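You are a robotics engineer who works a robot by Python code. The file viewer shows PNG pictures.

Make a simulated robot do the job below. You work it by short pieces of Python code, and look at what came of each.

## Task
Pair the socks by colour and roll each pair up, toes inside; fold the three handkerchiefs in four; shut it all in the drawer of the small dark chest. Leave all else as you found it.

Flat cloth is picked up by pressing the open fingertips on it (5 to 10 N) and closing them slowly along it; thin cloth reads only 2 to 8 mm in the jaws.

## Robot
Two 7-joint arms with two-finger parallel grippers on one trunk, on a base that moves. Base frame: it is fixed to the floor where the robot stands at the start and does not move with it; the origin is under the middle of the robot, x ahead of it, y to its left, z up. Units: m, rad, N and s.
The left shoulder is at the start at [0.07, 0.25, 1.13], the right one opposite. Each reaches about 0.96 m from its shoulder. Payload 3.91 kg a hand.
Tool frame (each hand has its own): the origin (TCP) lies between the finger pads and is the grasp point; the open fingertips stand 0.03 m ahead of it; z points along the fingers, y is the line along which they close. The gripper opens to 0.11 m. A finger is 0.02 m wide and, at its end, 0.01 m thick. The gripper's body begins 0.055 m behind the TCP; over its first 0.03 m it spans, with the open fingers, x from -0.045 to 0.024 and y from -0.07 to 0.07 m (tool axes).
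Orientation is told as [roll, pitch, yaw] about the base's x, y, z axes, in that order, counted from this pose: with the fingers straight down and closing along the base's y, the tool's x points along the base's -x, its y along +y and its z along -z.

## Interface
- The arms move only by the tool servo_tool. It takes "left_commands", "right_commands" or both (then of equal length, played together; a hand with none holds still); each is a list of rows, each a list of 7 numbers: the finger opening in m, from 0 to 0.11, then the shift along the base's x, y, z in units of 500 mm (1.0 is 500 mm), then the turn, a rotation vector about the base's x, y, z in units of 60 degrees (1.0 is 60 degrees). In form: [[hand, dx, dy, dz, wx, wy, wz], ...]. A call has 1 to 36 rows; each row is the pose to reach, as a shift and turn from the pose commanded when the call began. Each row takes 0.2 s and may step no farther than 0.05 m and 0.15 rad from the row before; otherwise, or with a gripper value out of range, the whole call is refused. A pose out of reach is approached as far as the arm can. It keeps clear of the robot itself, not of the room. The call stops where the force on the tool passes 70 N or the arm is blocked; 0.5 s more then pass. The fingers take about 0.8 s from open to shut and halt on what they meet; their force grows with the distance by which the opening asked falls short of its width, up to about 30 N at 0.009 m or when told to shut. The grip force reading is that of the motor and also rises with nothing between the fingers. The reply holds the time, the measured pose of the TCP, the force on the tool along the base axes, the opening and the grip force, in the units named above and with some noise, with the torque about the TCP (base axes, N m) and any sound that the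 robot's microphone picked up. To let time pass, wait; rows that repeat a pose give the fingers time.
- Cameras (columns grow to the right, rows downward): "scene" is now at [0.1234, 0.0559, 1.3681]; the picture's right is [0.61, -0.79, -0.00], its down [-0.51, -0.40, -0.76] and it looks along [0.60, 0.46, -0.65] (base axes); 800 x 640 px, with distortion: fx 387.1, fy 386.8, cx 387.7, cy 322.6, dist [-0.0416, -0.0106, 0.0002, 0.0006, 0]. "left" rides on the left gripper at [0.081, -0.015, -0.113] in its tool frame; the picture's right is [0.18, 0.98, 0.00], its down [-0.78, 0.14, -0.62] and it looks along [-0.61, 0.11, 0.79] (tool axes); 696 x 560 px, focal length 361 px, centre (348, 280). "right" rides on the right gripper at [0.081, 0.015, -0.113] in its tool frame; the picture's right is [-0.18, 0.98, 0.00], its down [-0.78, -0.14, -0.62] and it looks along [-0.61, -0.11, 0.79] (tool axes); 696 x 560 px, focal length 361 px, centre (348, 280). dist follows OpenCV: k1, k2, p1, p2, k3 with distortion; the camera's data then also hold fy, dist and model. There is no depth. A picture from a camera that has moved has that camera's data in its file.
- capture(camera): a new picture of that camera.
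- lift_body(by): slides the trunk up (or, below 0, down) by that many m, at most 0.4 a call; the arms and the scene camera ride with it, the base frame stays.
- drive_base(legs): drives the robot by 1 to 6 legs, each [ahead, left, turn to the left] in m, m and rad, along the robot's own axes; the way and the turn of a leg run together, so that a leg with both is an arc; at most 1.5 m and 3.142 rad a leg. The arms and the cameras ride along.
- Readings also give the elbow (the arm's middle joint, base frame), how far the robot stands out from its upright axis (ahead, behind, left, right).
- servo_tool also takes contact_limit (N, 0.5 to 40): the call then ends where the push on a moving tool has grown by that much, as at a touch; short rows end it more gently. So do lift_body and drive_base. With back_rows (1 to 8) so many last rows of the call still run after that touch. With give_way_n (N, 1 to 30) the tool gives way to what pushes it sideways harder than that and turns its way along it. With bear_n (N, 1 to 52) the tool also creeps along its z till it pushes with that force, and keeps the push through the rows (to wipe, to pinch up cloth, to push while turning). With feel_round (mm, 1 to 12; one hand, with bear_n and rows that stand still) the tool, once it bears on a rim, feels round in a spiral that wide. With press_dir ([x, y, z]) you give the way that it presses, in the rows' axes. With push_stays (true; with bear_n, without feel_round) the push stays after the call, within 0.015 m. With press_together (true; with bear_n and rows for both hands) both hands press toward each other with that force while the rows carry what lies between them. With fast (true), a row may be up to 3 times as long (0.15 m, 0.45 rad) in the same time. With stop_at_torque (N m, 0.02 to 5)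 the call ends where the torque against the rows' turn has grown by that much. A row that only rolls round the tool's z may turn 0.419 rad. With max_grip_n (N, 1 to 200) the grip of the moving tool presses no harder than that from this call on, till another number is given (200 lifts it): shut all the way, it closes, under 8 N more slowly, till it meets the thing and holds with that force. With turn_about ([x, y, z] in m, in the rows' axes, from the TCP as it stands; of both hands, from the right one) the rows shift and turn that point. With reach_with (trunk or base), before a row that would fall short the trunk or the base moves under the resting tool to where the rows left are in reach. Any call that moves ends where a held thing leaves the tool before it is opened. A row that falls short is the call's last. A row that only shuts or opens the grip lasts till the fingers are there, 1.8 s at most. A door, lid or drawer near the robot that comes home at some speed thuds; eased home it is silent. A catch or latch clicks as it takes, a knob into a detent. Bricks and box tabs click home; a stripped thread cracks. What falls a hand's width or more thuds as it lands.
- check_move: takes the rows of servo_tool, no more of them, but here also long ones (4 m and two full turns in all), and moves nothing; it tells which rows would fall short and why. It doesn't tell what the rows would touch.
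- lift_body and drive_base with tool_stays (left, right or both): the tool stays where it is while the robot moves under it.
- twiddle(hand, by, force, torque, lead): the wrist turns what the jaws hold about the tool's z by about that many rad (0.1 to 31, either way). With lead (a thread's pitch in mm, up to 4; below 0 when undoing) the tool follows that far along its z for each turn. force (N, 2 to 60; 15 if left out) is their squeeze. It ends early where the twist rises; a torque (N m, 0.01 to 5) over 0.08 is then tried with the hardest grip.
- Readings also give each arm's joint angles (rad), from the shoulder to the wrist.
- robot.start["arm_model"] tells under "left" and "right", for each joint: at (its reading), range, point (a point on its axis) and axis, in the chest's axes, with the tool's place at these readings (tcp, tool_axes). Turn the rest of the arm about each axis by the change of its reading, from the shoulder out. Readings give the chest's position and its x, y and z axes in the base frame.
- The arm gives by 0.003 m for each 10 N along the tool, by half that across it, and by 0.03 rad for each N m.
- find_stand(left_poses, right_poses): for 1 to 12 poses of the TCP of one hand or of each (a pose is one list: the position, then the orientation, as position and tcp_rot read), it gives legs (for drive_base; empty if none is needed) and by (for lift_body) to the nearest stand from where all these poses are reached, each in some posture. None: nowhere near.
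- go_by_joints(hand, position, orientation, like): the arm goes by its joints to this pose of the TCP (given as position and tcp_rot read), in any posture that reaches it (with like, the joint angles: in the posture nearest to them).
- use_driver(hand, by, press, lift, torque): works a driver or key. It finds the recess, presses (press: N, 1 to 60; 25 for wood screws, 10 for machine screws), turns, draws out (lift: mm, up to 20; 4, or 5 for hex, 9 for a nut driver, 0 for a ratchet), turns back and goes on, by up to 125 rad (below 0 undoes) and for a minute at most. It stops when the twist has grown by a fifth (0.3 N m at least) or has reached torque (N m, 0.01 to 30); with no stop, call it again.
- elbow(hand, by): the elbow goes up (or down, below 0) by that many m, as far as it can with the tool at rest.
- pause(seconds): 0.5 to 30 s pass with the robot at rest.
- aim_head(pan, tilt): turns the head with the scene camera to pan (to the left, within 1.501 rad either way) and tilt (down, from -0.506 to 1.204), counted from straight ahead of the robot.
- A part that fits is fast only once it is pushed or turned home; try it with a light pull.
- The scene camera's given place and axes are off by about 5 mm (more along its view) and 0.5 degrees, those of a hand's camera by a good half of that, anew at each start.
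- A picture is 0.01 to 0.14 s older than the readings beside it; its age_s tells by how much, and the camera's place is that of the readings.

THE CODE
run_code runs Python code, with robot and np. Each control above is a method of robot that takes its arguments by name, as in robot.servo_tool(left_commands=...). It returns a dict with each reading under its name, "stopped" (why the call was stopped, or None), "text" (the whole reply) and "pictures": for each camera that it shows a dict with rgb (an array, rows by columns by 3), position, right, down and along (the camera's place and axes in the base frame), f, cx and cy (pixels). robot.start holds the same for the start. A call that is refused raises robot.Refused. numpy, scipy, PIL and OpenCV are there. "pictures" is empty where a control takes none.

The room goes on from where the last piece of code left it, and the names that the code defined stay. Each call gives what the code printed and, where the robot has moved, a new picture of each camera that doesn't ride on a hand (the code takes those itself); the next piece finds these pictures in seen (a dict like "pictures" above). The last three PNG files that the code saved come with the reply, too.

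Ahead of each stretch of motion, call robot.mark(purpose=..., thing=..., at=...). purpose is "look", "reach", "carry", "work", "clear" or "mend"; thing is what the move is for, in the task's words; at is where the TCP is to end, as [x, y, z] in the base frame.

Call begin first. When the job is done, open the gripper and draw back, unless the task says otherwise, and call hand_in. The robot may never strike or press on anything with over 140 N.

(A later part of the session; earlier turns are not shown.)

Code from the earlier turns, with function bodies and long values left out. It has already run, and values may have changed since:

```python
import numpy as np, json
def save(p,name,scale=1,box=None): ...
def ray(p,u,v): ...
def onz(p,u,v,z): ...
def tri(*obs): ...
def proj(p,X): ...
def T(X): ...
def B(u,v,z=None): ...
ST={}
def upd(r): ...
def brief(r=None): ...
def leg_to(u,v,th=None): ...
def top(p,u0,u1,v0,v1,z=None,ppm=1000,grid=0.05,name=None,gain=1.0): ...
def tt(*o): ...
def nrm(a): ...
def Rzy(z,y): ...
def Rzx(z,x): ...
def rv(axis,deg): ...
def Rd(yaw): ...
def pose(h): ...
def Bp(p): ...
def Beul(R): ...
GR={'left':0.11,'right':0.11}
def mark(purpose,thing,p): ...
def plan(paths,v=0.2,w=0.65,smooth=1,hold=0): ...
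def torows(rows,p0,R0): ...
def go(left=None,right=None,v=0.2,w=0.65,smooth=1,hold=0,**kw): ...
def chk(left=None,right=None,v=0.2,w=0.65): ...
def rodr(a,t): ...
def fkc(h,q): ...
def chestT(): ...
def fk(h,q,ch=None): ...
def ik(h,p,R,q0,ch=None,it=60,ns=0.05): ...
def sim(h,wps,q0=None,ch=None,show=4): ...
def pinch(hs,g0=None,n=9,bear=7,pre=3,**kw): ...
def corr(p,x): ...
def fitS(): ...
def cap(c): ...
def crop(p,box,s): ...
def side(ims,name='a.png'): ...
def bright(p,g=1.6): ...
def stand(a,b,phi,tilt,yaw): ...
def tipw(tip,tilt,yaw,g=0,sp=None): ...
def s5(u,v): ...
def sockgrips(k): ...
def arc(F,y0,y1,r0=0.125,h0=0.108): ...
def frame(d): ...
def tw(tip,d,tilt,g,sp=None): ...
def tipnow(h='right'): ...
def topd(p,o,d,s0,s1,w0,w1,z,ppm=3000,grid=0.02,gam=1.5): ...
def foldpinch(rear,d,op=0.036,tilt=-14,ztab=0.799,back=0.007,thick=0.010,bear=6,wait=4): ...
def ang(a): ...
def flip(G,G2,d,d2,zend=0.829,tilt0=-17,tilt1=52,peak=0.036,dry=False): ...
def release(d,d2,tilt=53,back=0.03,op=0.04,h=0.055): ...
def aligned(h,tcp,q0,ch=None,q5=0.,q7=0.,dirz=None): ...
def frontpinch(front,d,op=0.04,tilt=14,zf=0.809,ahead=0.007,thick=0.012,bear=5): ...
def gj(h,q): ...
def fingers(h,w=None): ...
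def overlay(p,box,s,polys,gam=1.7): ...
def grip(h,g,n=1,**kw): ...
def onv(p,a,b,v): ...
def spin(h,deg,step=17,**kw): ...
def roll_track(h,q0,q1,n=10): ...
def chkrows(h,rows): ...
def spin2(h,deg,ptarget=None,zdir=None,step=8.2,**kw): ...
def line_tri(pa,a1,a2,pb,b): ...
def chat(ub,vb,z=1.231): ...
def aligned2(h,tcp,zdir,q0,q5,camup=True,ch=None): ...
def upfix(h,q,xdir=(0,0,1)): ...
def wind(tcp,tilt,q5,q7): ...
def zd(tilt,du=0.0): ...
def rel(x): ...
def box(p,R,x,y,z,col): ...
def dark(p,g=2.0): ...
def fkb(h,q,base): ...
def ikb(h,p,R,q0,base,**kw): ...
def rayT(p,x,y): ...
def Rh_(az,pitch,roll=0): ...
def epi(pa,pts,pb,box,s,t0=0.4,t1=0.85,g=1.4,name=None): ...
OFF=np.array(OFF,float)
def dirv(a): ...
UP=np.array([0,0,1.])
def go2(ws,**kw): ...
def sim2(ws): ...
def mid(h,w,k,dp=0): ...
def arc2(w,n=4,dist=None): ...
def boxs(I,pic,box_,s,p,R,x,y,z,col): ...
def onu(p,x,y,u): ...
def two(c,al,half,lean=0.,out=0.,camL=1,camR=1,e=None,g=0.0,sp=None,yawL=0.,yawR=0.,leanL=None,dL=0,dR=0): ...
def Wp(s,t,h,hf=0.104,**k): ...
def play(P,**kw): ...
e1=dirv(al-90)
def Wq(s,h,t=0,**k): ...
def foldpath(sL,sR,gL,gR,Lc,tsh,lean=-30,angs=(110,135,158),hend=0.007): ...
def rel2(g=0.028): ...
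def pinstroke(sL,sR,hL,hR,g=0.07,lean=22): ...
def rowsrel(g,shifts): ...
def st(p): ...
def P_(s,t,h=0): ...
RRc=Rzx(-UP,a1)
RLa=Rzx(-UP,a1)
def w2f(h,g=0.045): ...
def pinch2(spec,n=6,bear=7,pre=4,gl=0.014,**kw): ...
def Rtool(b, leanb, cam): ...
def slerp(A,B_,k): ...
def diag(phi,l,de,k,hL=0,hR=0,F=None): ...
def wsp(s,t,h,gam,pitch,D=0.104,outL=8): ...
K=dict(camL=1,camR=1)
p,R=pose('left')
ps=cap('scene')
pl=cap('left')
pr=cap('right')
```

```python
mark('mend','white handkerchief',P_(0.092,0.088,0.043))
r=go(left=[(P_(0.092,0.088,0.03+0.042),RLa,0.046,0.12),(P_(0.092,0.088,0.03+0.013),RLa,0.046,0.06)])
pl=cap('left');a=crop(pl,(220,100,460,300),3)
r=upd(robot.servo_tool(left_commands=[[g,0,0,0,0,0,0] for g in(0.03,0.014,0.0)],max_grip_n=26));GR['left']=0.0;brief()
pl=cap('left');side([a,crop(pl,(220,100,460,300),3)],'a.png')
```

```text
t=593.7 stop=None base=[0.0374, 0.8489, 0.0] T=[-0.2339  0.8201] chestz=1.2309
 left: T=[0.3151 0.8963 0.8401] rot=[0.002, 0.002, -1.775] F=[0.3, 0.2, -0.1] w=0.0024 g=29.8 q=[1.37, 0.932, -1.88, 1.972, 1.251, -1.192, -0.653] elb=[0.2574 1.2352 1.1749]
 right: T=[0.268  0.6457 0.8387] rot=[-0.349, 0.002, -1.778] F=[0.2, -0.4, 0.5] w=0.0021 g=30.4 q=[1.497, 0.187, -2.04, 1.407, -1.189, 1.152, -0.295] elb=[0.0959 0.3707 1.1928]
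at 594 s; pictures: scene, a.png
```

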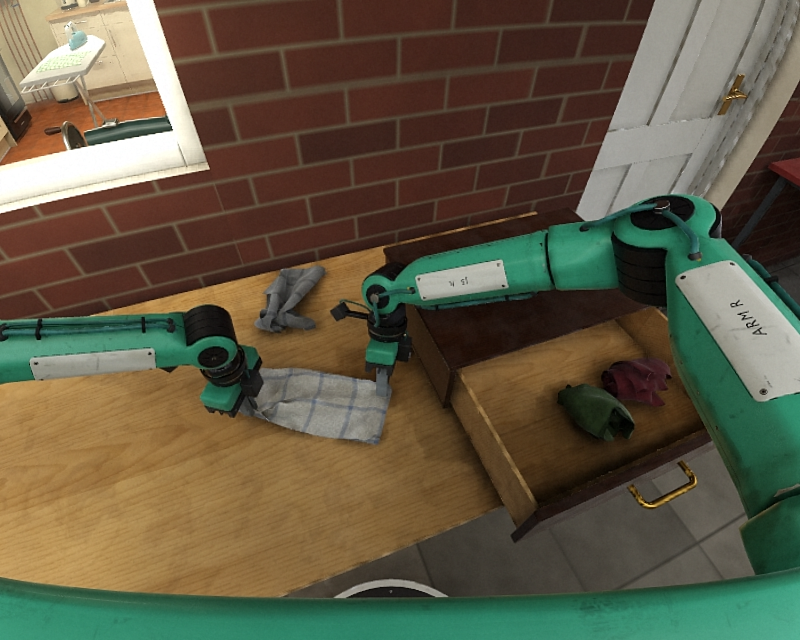

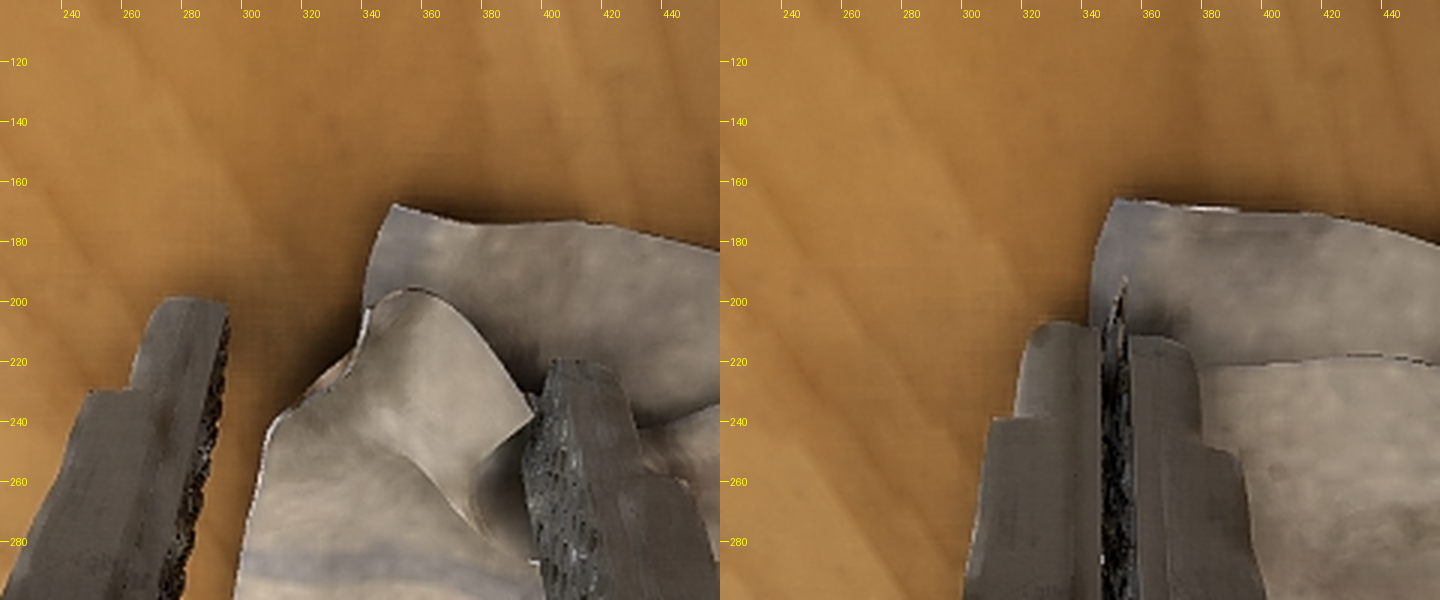

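```python
r=go(left=[(P_(0.115,0.088,0.03+0.055),None,None),(P_(0.165,0.085,0.03+0.088),None,None),(P_(0.215,0.08,0.03+0.09),None,None),(P_(0.235,0.08,0.03+0.078),None,None)],v=0.1);brief()
ps=cap('scene');pl=cap('left');pr=cap('right');side([pl['rgb'],pr['rgb']],'b.png')
side([crop(ps,(200,310,420,470),6)],'a.png')
```

```text
t=596.7 stop=None base=[0.0374, 0.8489, 0.0] T=[-0.2339  0.8201] chestz=1.2309
 left: T=[0.4318 0.8135 0.9065] rot=[0.002, -0.005, -1.777] F=[0.7, -0.4, 0.1] w=0.0024 g=30.2 q=[1.466, 0.703, -1.759, 1.592, 1.48, -1.311, -0.869] elb=[0.2983 1.1497 1.1939]
 right: T=[0.268  0.6456 0.8387] rot=[-0.349, 0.002, -1.778] F=[-0.1, -0.1, 0.3] w=0.0021 g=29.7 q=[1.497, 0.187, -2.04, 1.408, -1.189, 1.152, -0.293] elb=[0.0959 0.3707 1.194 ]
at 597 s; pictures: scene, b.png, a.png
```

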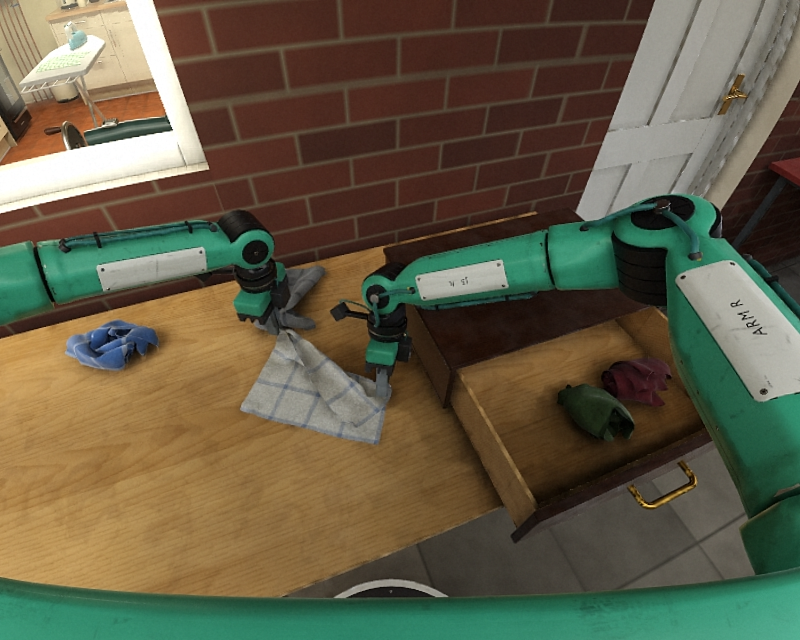

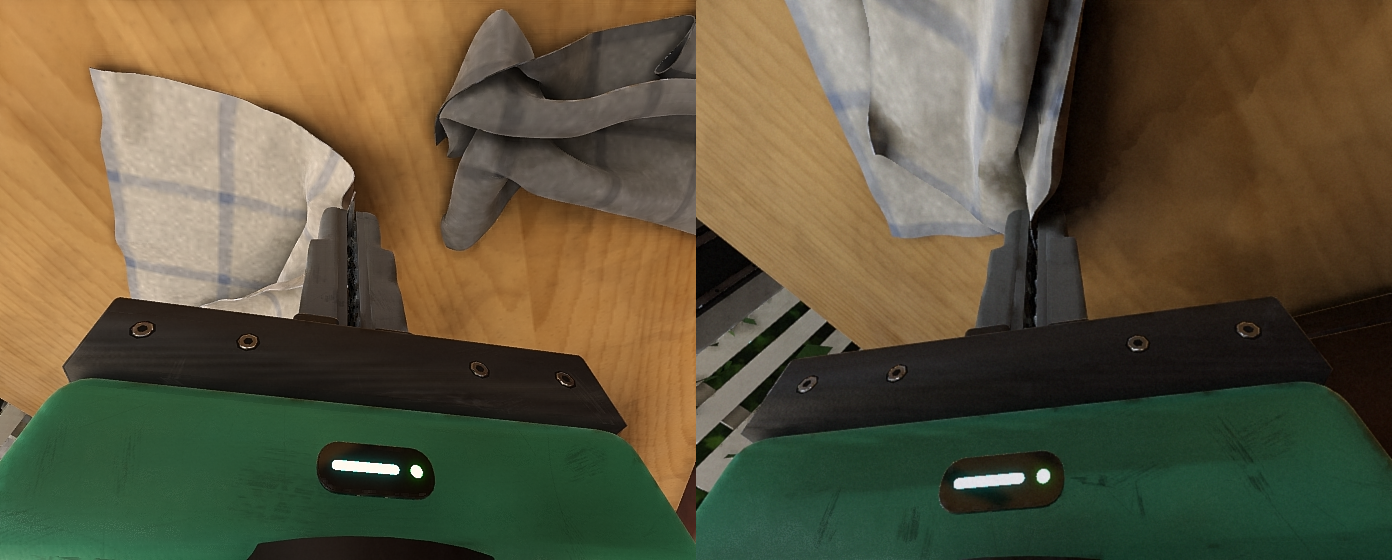

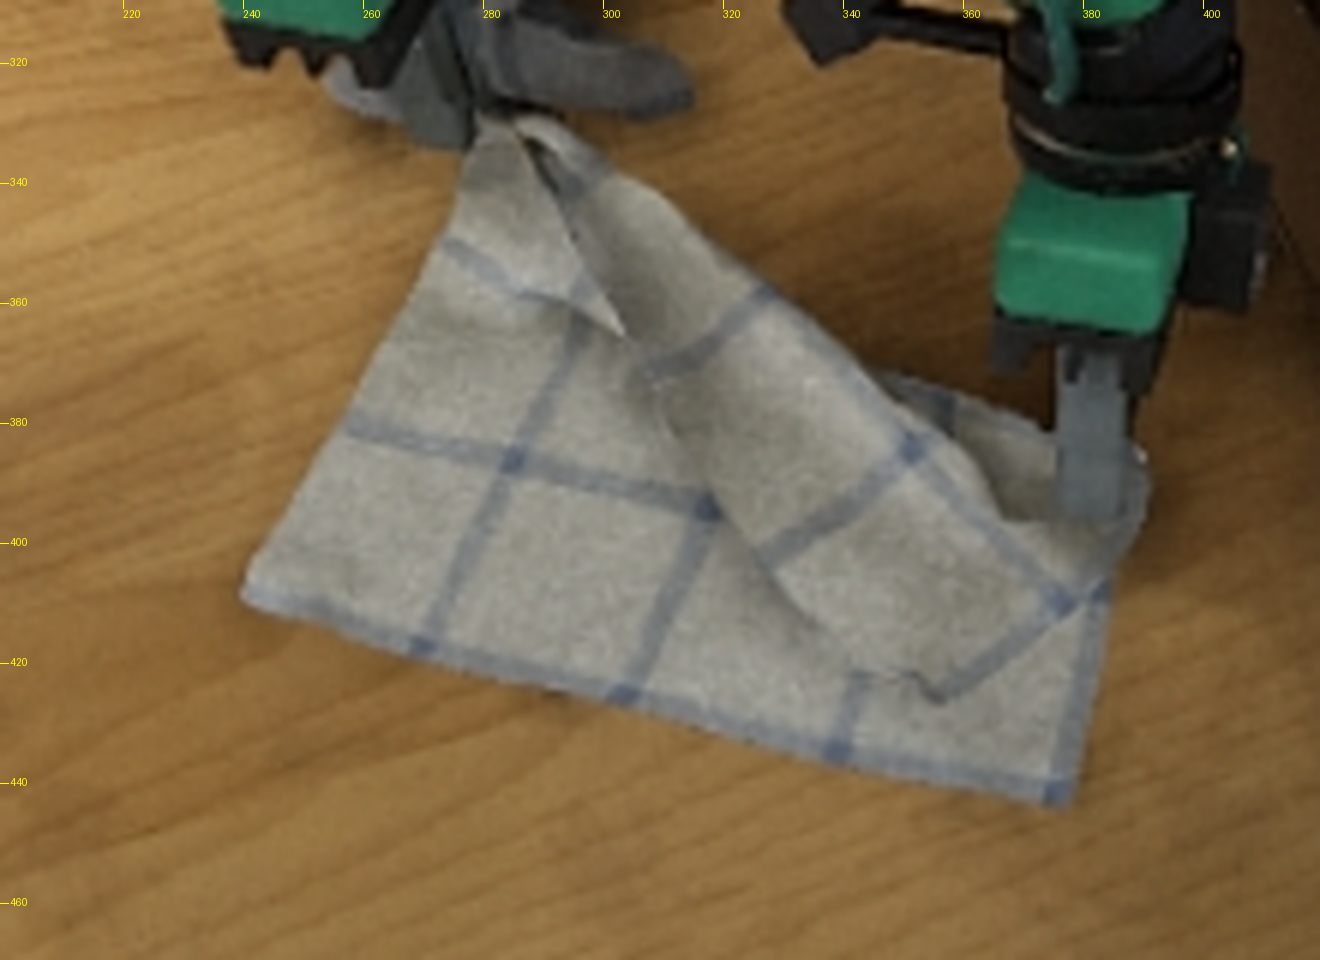

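```python
c0=st(T(onz(pl,90,68,0.80)));print(c0,st(T(onz(pl,228,96,0.799))))
sE=c0[0]+0.053
r=go(left=[(P_(0.195,0.088,0.03+0.076),None,None),(P_(0.162,0.093,0.03+0.052),None,None),(P_(sE,0.095,0.03+0.018),None,None)],v=0.1);brief()
ps=cap('scene');pl=cap('left');pr=cap('right');side([pl['rgb'],pr['rgb']],'b.png')
side([crop(ps,(200,310,420,470),6)],'a.png')
```

```text
[0.0915 0.108  0.002 ] [0.1626 0.1071 0.001 ]
t=598.8 stop=None base=[0.0374, 0.8489, 0.002] T=[-0.2339  0.8201] chestz=1.2304
 left: T=[0.3621 0.8738 0.8458] rot=[0.002, 0.0, -1.775] F=[0.8, -0.4, 0.1] w=0.0024 g=30.0 q=[1.379, 0.859, -1.834, 1.822, 1.33, -1.208, -0.749] elb=[0.2719 1.2083 1.1728]
 right: T=[0.2681 0.6455 0.8386] rot=[-0.349, 0.002, -1.778] F=[0.2, -0.6, 0.1] w=0.0021 g=30.2 q=[1.497, 0.187, -2.04, 1.408, -1.189, 1.152, -0.295] elb=[0.0959 0.3706 1.1929]
at 599 s; pictures: scene, b.png, a.png
```

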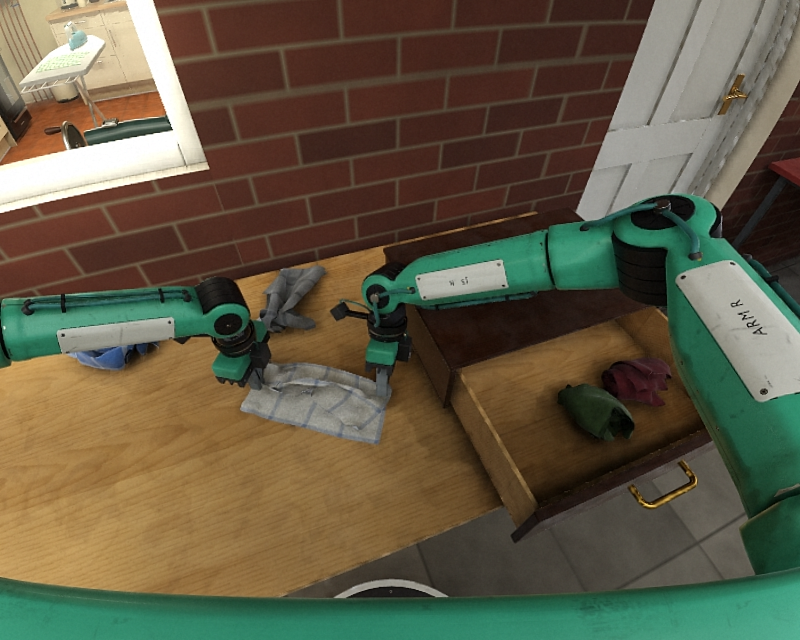

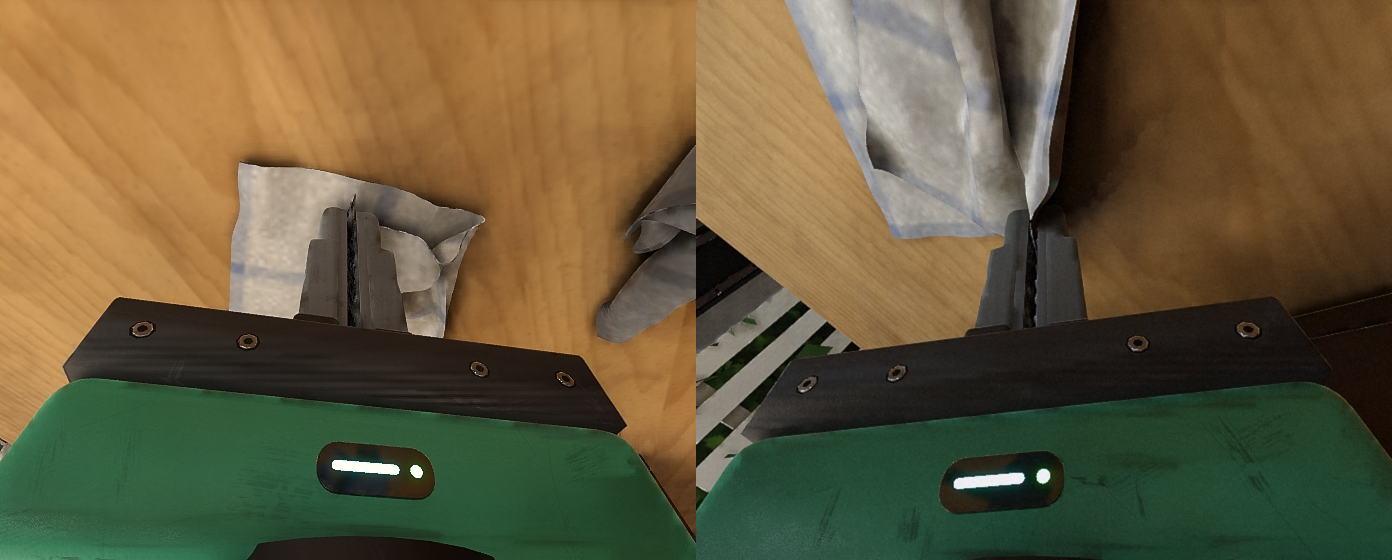

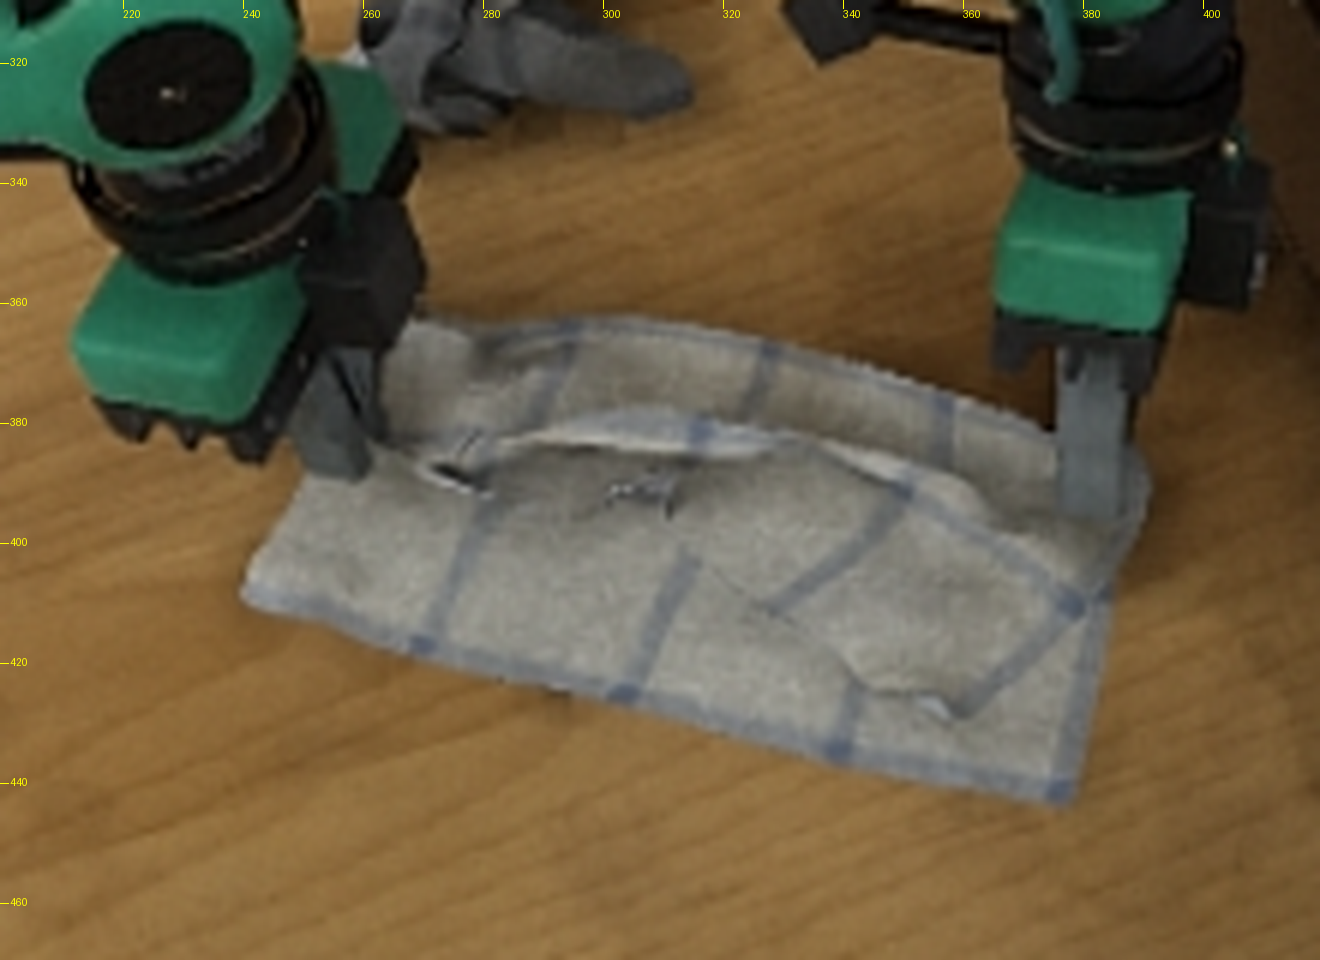

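```python
p,R=pose('left')
mark('mend','white handkerchief',P_(0.205,0.088,0.035))
r=go(left=[(p+0.004*UP-0.008*e1,None,0.026,0.03),(p+0.035*UP-0.005*e1,None,0.034,0.1),(P_(0.203,0.088,0.03+0.04),RLa,0.036)]);brief()
ps=cap('scene');pl=cap('left')
side([crop(pl,(130,110,430,320),4.5)],'b.png')
side([crop(ps,(200,310,420,470),6)],'a.png')
```

```text
t=600.6 stop=None base=[0.0374, 0.8489, 0.002] T=[-0.2339  0.8201] chestz=1.232
 left: T=[0.4093 0.8372 0.8684] rot=[0.0, -0.007, -1.777] F=[0.7, -0.4, 0.0] w=0.0363 g=0.0 q=[1.412, 0.756, -1.792, 1.656, 1.421, -1.248, -0.838] elb=[0.2898 1.1698 1.1798]
 right: T=[0.268  0.6457 0.8387] rot=[-0.349, 0.002, -1.778] F=[-0.1, -0.3, 0.1] w=0.0021 g=30.0 q=[1.496, 0.187, -2.042, 1.408, -1.19, 1.15, -0.295] elb=[0.0962 0.3716 1.194 ]
at 601 s; pictures: scene, b.png, a.png
```

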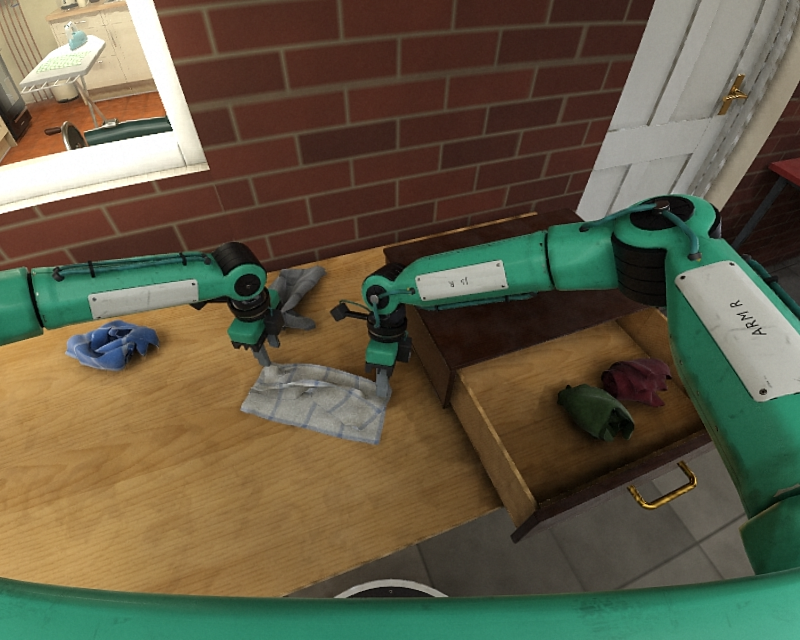

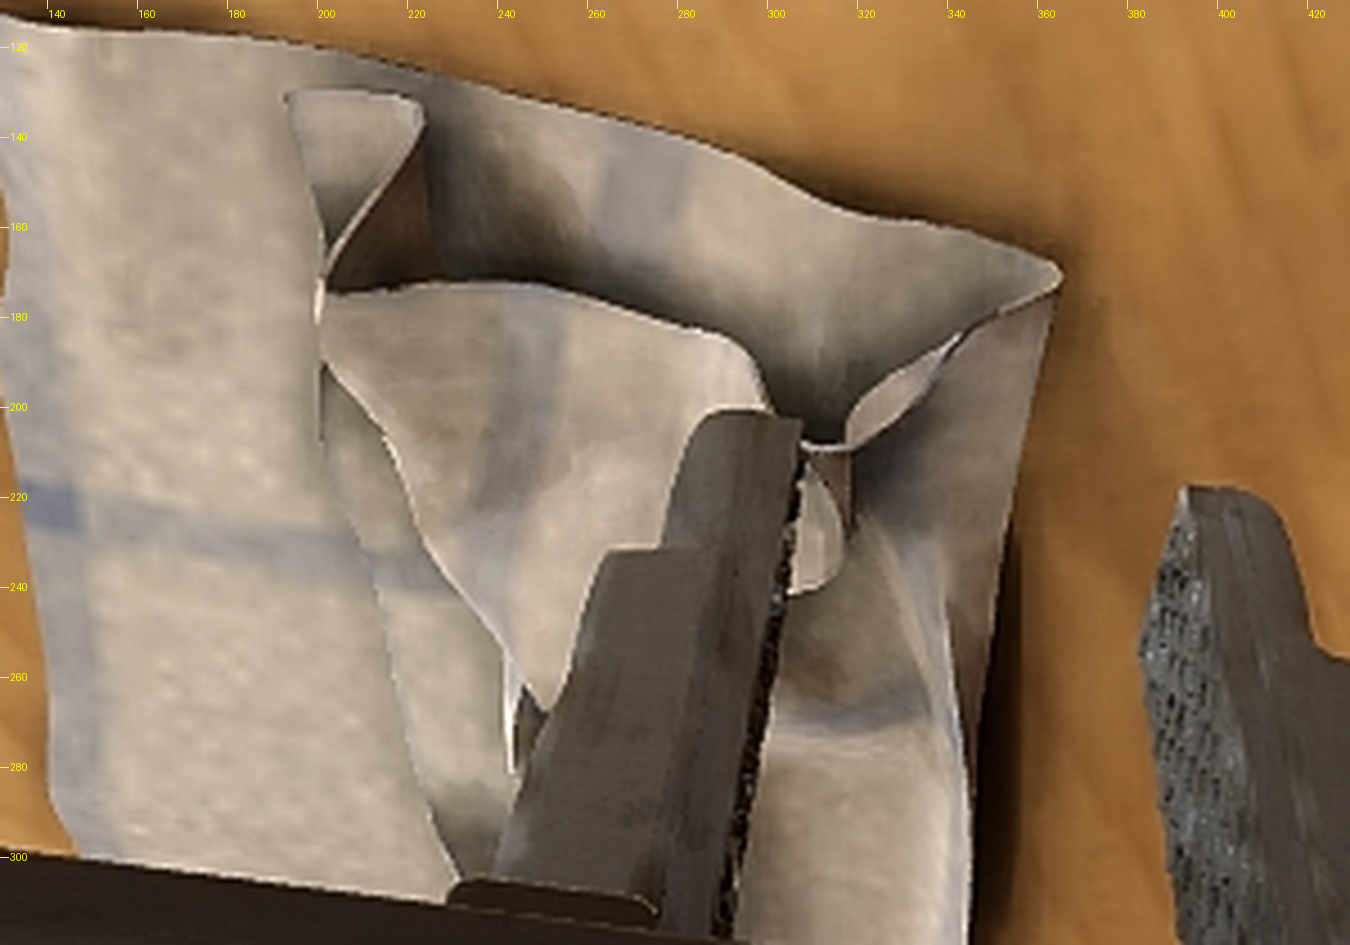

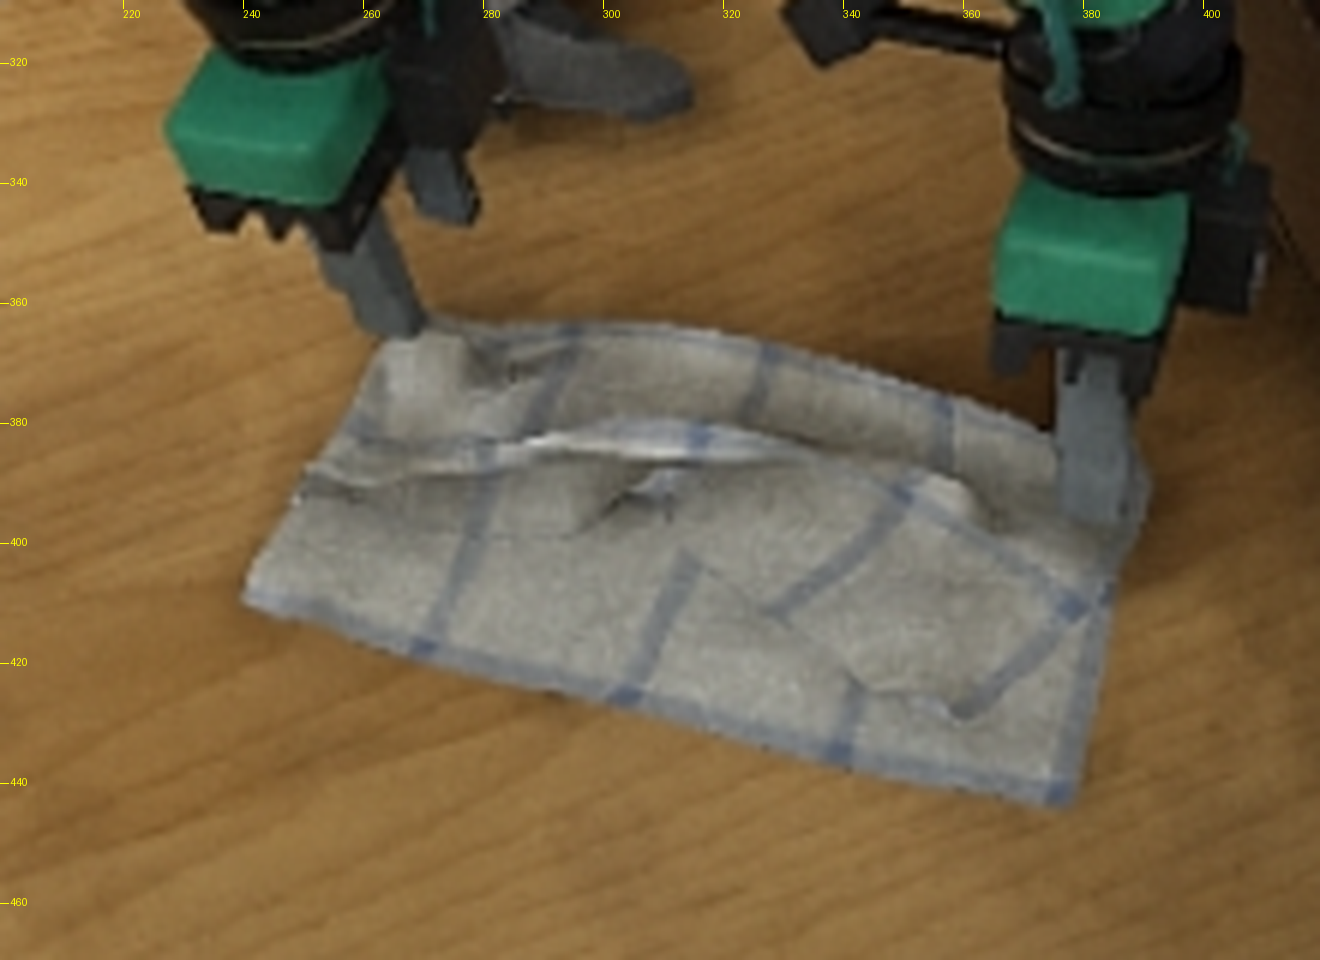

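```python
pr=cap('right');side([crop(pl,(100,90,260,250),4),crop(pr,(130,120,330,280),4)],'a.png')
for x,y in[(129,112),(180,118),(134,190),(193,131)]: print('L',st(T(onz(pl,x,y,0.80))))
for x,y in[(197,238),(260,237),(165,175),(180,168)]: print('R',st(T(onz(pr,x,y,0.80))))
```

```text
L [0.0955 0.1096 0.002 ]
L [0.1187 0.1111 0.002 ]
L [0.0907 0.0693 0.002 ]
L [0.1242 0.1061 0.002 ]
R [ 0.0715 -0.1642  0.002 ]
R [ 0.1183 -0.1616  0.002 ]
R [ 0.0715 -0.1241  0.002 ]
R [ 0.0844 -0.1207  0.002 ]
at 601 s; pictures: a.png
```

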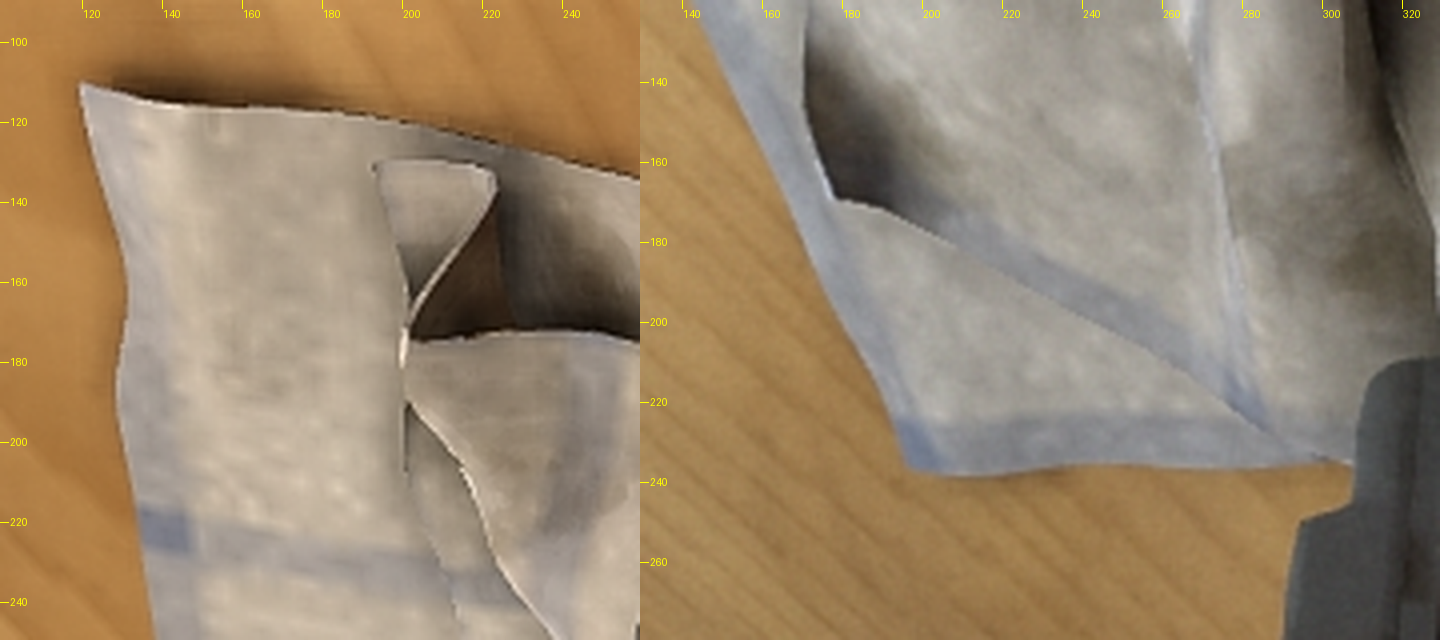

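```python
p,R=pose('right');pL=pose('left')[0]
cL=P_(0.098,0.096,0.03);cR=P_(0.080,-0.151,0.03)
mark('mend','white handkerchief',cR)
r=go(left=[(None,None,0.03),(None,None,0.03),(P_(0.15,0.092,0.078),RLa,0.03),(cL+0.03*UP,RLa,0.03),(cL+0.006*UP,RLa,0.03,0.07)],
     right=[(p+0.004*UP,R,0.0,0.03),(p+0.012*UP,R,0.024,0.025),(p+0.045*UP-0.01*e1,R,0.03,0.1),(cR+0.03*UP,RRc,0.032),(cR+0.006*UP,RRc,0.032)]);brief()
pl=cap('left');pr=cap('right')
side([crop(pl,(200,100,520,320),2.5),crop(pr,(180,100,500,320),2.5)],'b.png')
```

```text
t=603.5 stop=None base=[0.0374, 0.8489, 0.002] T=[-0.2339  0.8201] chestz=1.2338
 left: T=[0.3238 0.8994 0.8338] rot=[-0.002, 0.004, -1.776] F=[0.8, -0.4, 0.2] w=0.0303 g=0.0 q=[1.358, 0.925, -1.88, 1.934, 1.255, -1.182, -0.682] elb=[0.2583 1.2327 1.174 ]
 right: T=[0.1783 0.6993 0.8338] rot=[0.0, 0.0, -1.78] F=[0.0, -0.3, -0.3] w=0.0327 g=0.0 q=[1.642, 0.072, -2.229, 1.848, -1.696, 0.923, 0.435] elb=[0.1158 0.4103 1.2509]
at 603 s; pictures: scene, b.png
```

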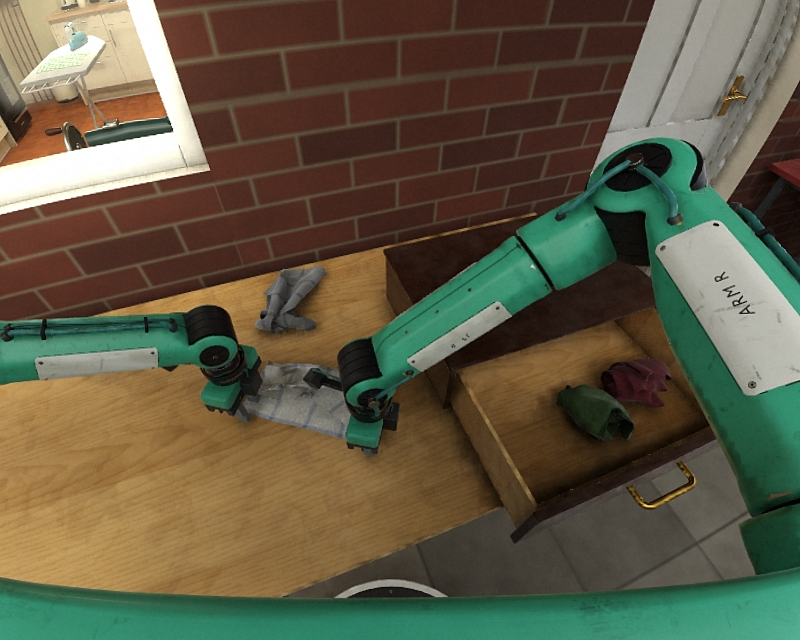

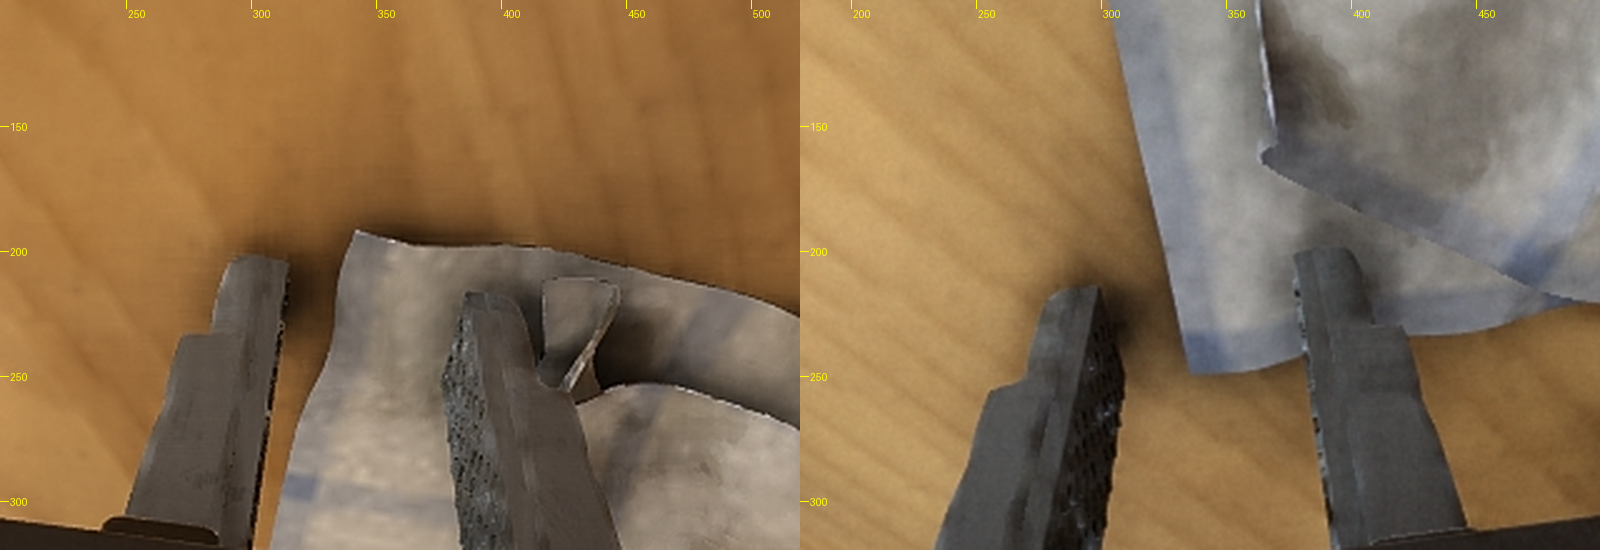

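```python
r=pinch2({'left':[0,0,0],'right':[0,0,0]},n=5,bear=7,pre=4,max_grip_n=26);print(ST['left_width'],ST['left_gripper_force'],ST['right_width'],ST['right_gripper_force'])
pl=cap('left');pr=cap('right')
side([crop(pl,(200,100,520,320),2.5),crop(pr,(180,100,500,320),2.5)],'b.png')
print(st(tipnow('left')+OFF),st(tipnow('right')),np.linalg.norm(tipnow('left')+OFF-tipnow('right')))
```

```text
0.0015 29.7 0.0015 27.2
[0.0913 0.0873 0.0034] [ 0.0804 -0.1503  0.0018] 0.2377707797101528
at 607 s; pictures: scene, b.png
```

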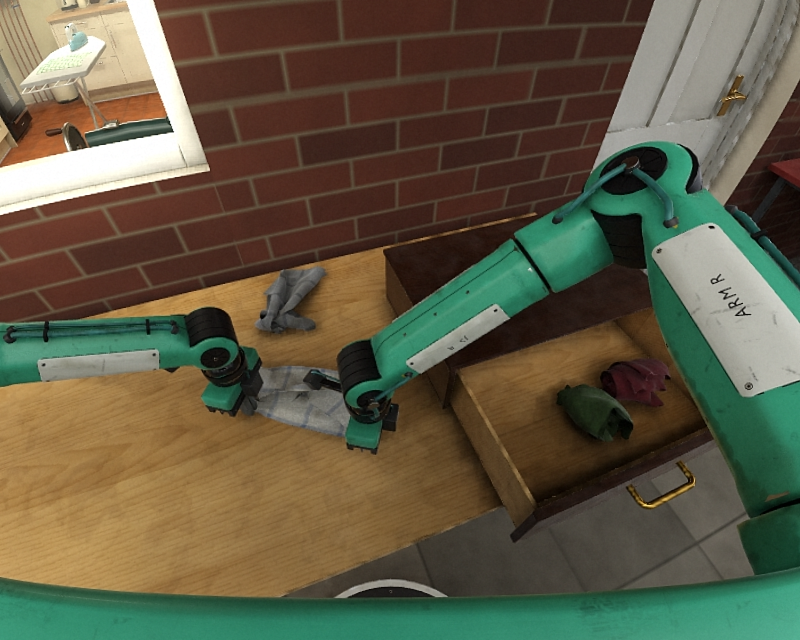

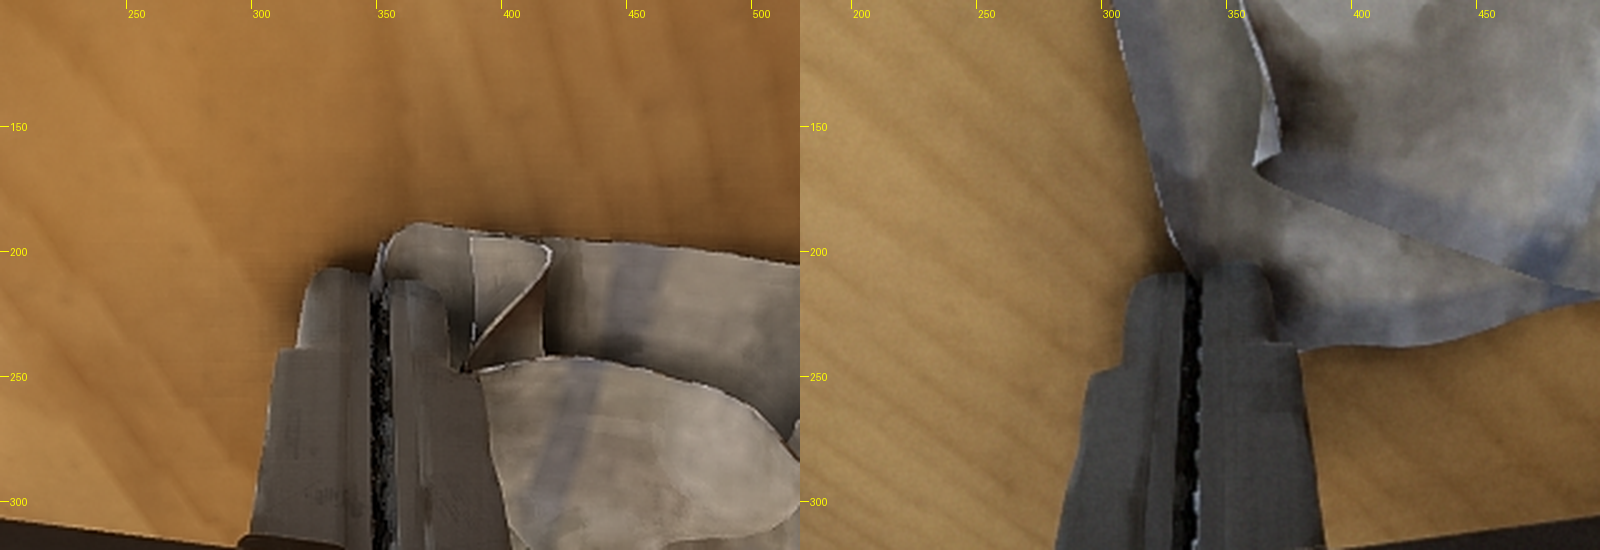

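```python
hf=0.119
w1=two(P_(0.095,-0.03,0.10),58,hf,**K);w2=two(P_(0.06,-0.025,0.285),58,hf,**K)
mark('work','white handkerchief',w2['right'][0])
r=go2([w1,w2],v=0.15);brief()
ps=cap('scene');pl=cap('left');pr=cap('right');side([pl['rgb'],pr['rgb']],'b.png')
side([crop(ps,(130,300,420,500),4.5)],'a.png')
```

```text
t=609.5 stop=None base=[0.0374, 0.8489, 0.0] T=[-0.2339  0.8201] chestz=1.2314
 left: T=[0.3012 0.9221 1.1078] rot=[-0.004, 0.002, -1.777] F=[0.2, -1.1, -0.3] w=0.0015 g=30.3 q=[1.785, 1.086, -1.62, 2.159, 1.73, -1.635, -0.7] elb=[0.2253 1.2842 1.274 ]
 right: T=[0.1644 0.7163 1.1107] rot=[-0.005, -0.002, -1.775] F=[0.1, 0.4, -0.7] w=0.0009 g=26.6 q=[2.059, 0.209, -1.834, 2.005, -1.18, 1.248, 0.298] elb=[0.0521 0.3791 1.4129]
at 611 s; pictures: scene, b.png, a.png
```

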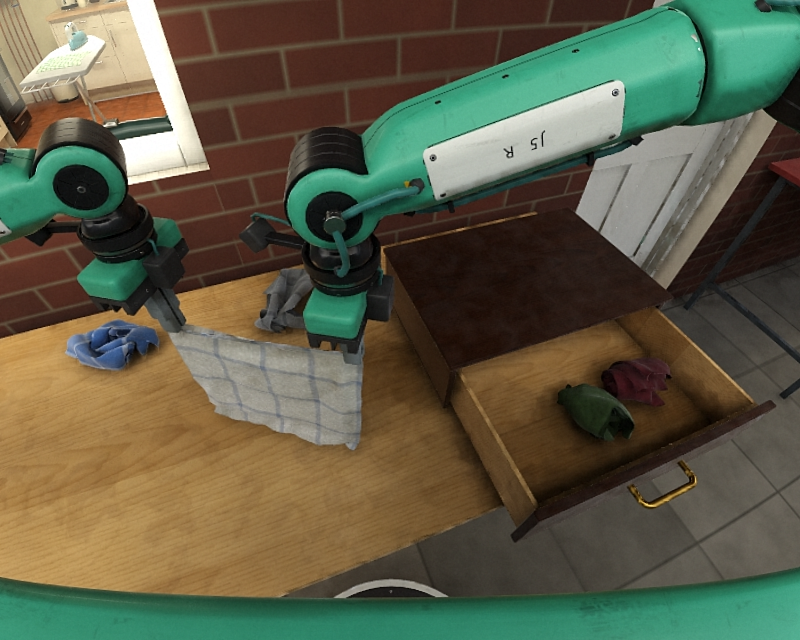

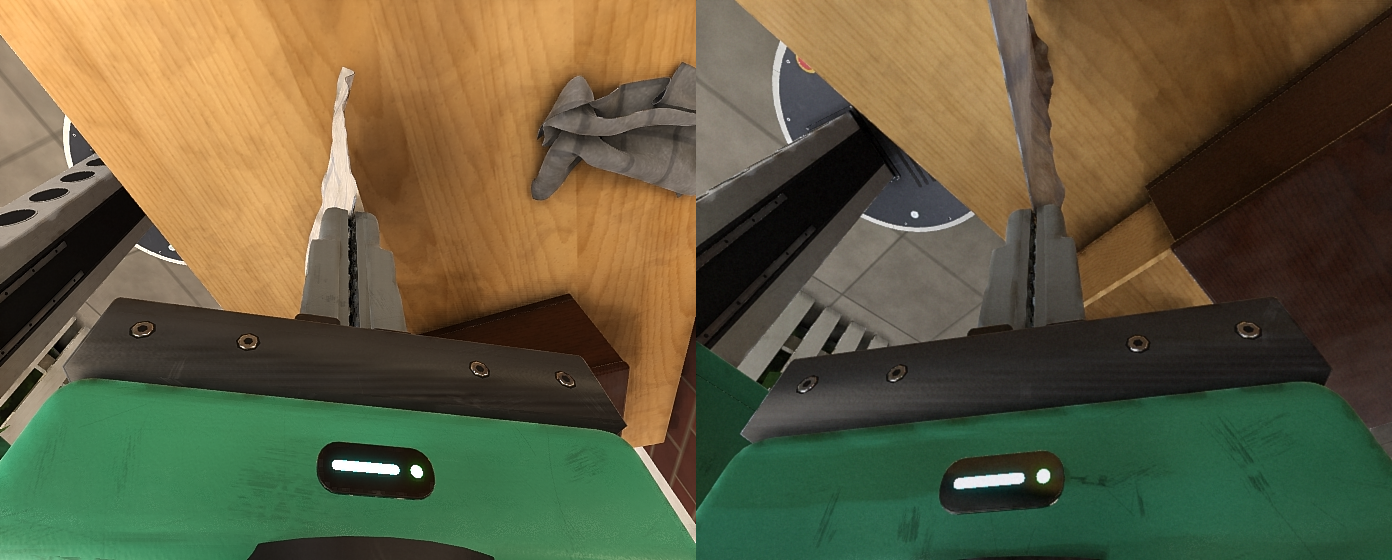

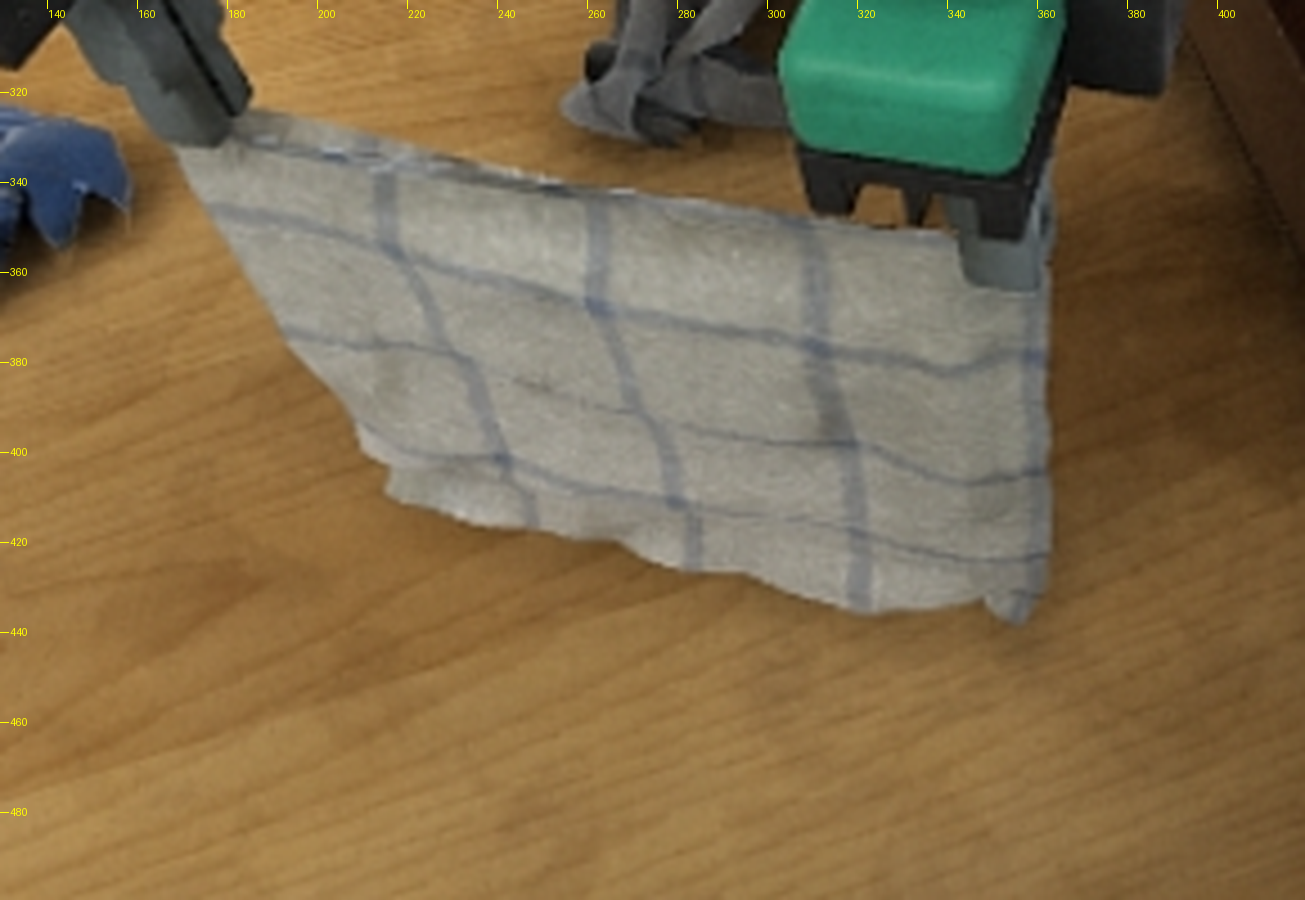

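```python
def onplane(p,x,y,P0,n):
    o,d=ray(p,x,y);o=T(o);d=T(np.array(ray(p,x,y)[0])+d)-o
    return o+d*((np.array(P0)-o)@n)/(d@n)
print('tips',st(tipnow('left')+OFF),st(tipnow('right')))
P0=P_(0.066,0)
for n,x,y in[('tipL',175,331),('tipR',351,364),('s1 L',178,345),('s1 R',359,379),('s1 mid',262,367),('s2 L',193,373),('s2 R',359,404),('bot L',215,409),('bot R',356,438),('hem mid',262,342)]: print(n,st(onplane(ps,x,y,P0,e1)))
side([crop(ps,(140,300,260,370),10)],'a.png')
```

```text
tips [0.0592 0.0951 0.2818] [ 0.0596 -0.144   0.2827]
tipL [0.066  0.1062 0.2688]
tipR [ 0.066  -0.1348  0.2583]
s1 L [0.066 0.117 0.236]
s1 R [ 0.066  -0.1429  0.2265]
s1 mid [ 0.066  -0.0043  0.216 ]
s2 L [0.066  0.1244 0.1642]
s2 R [ 0.066  -0.1385  0.1594]
bot L [0.066  0.1308 0.0489]
bot R [ 0.066  -0.1253  0.0402]
hem mid [ 0.066  -0.0204  0.2754]
at 611 s; pictures: a.png
```

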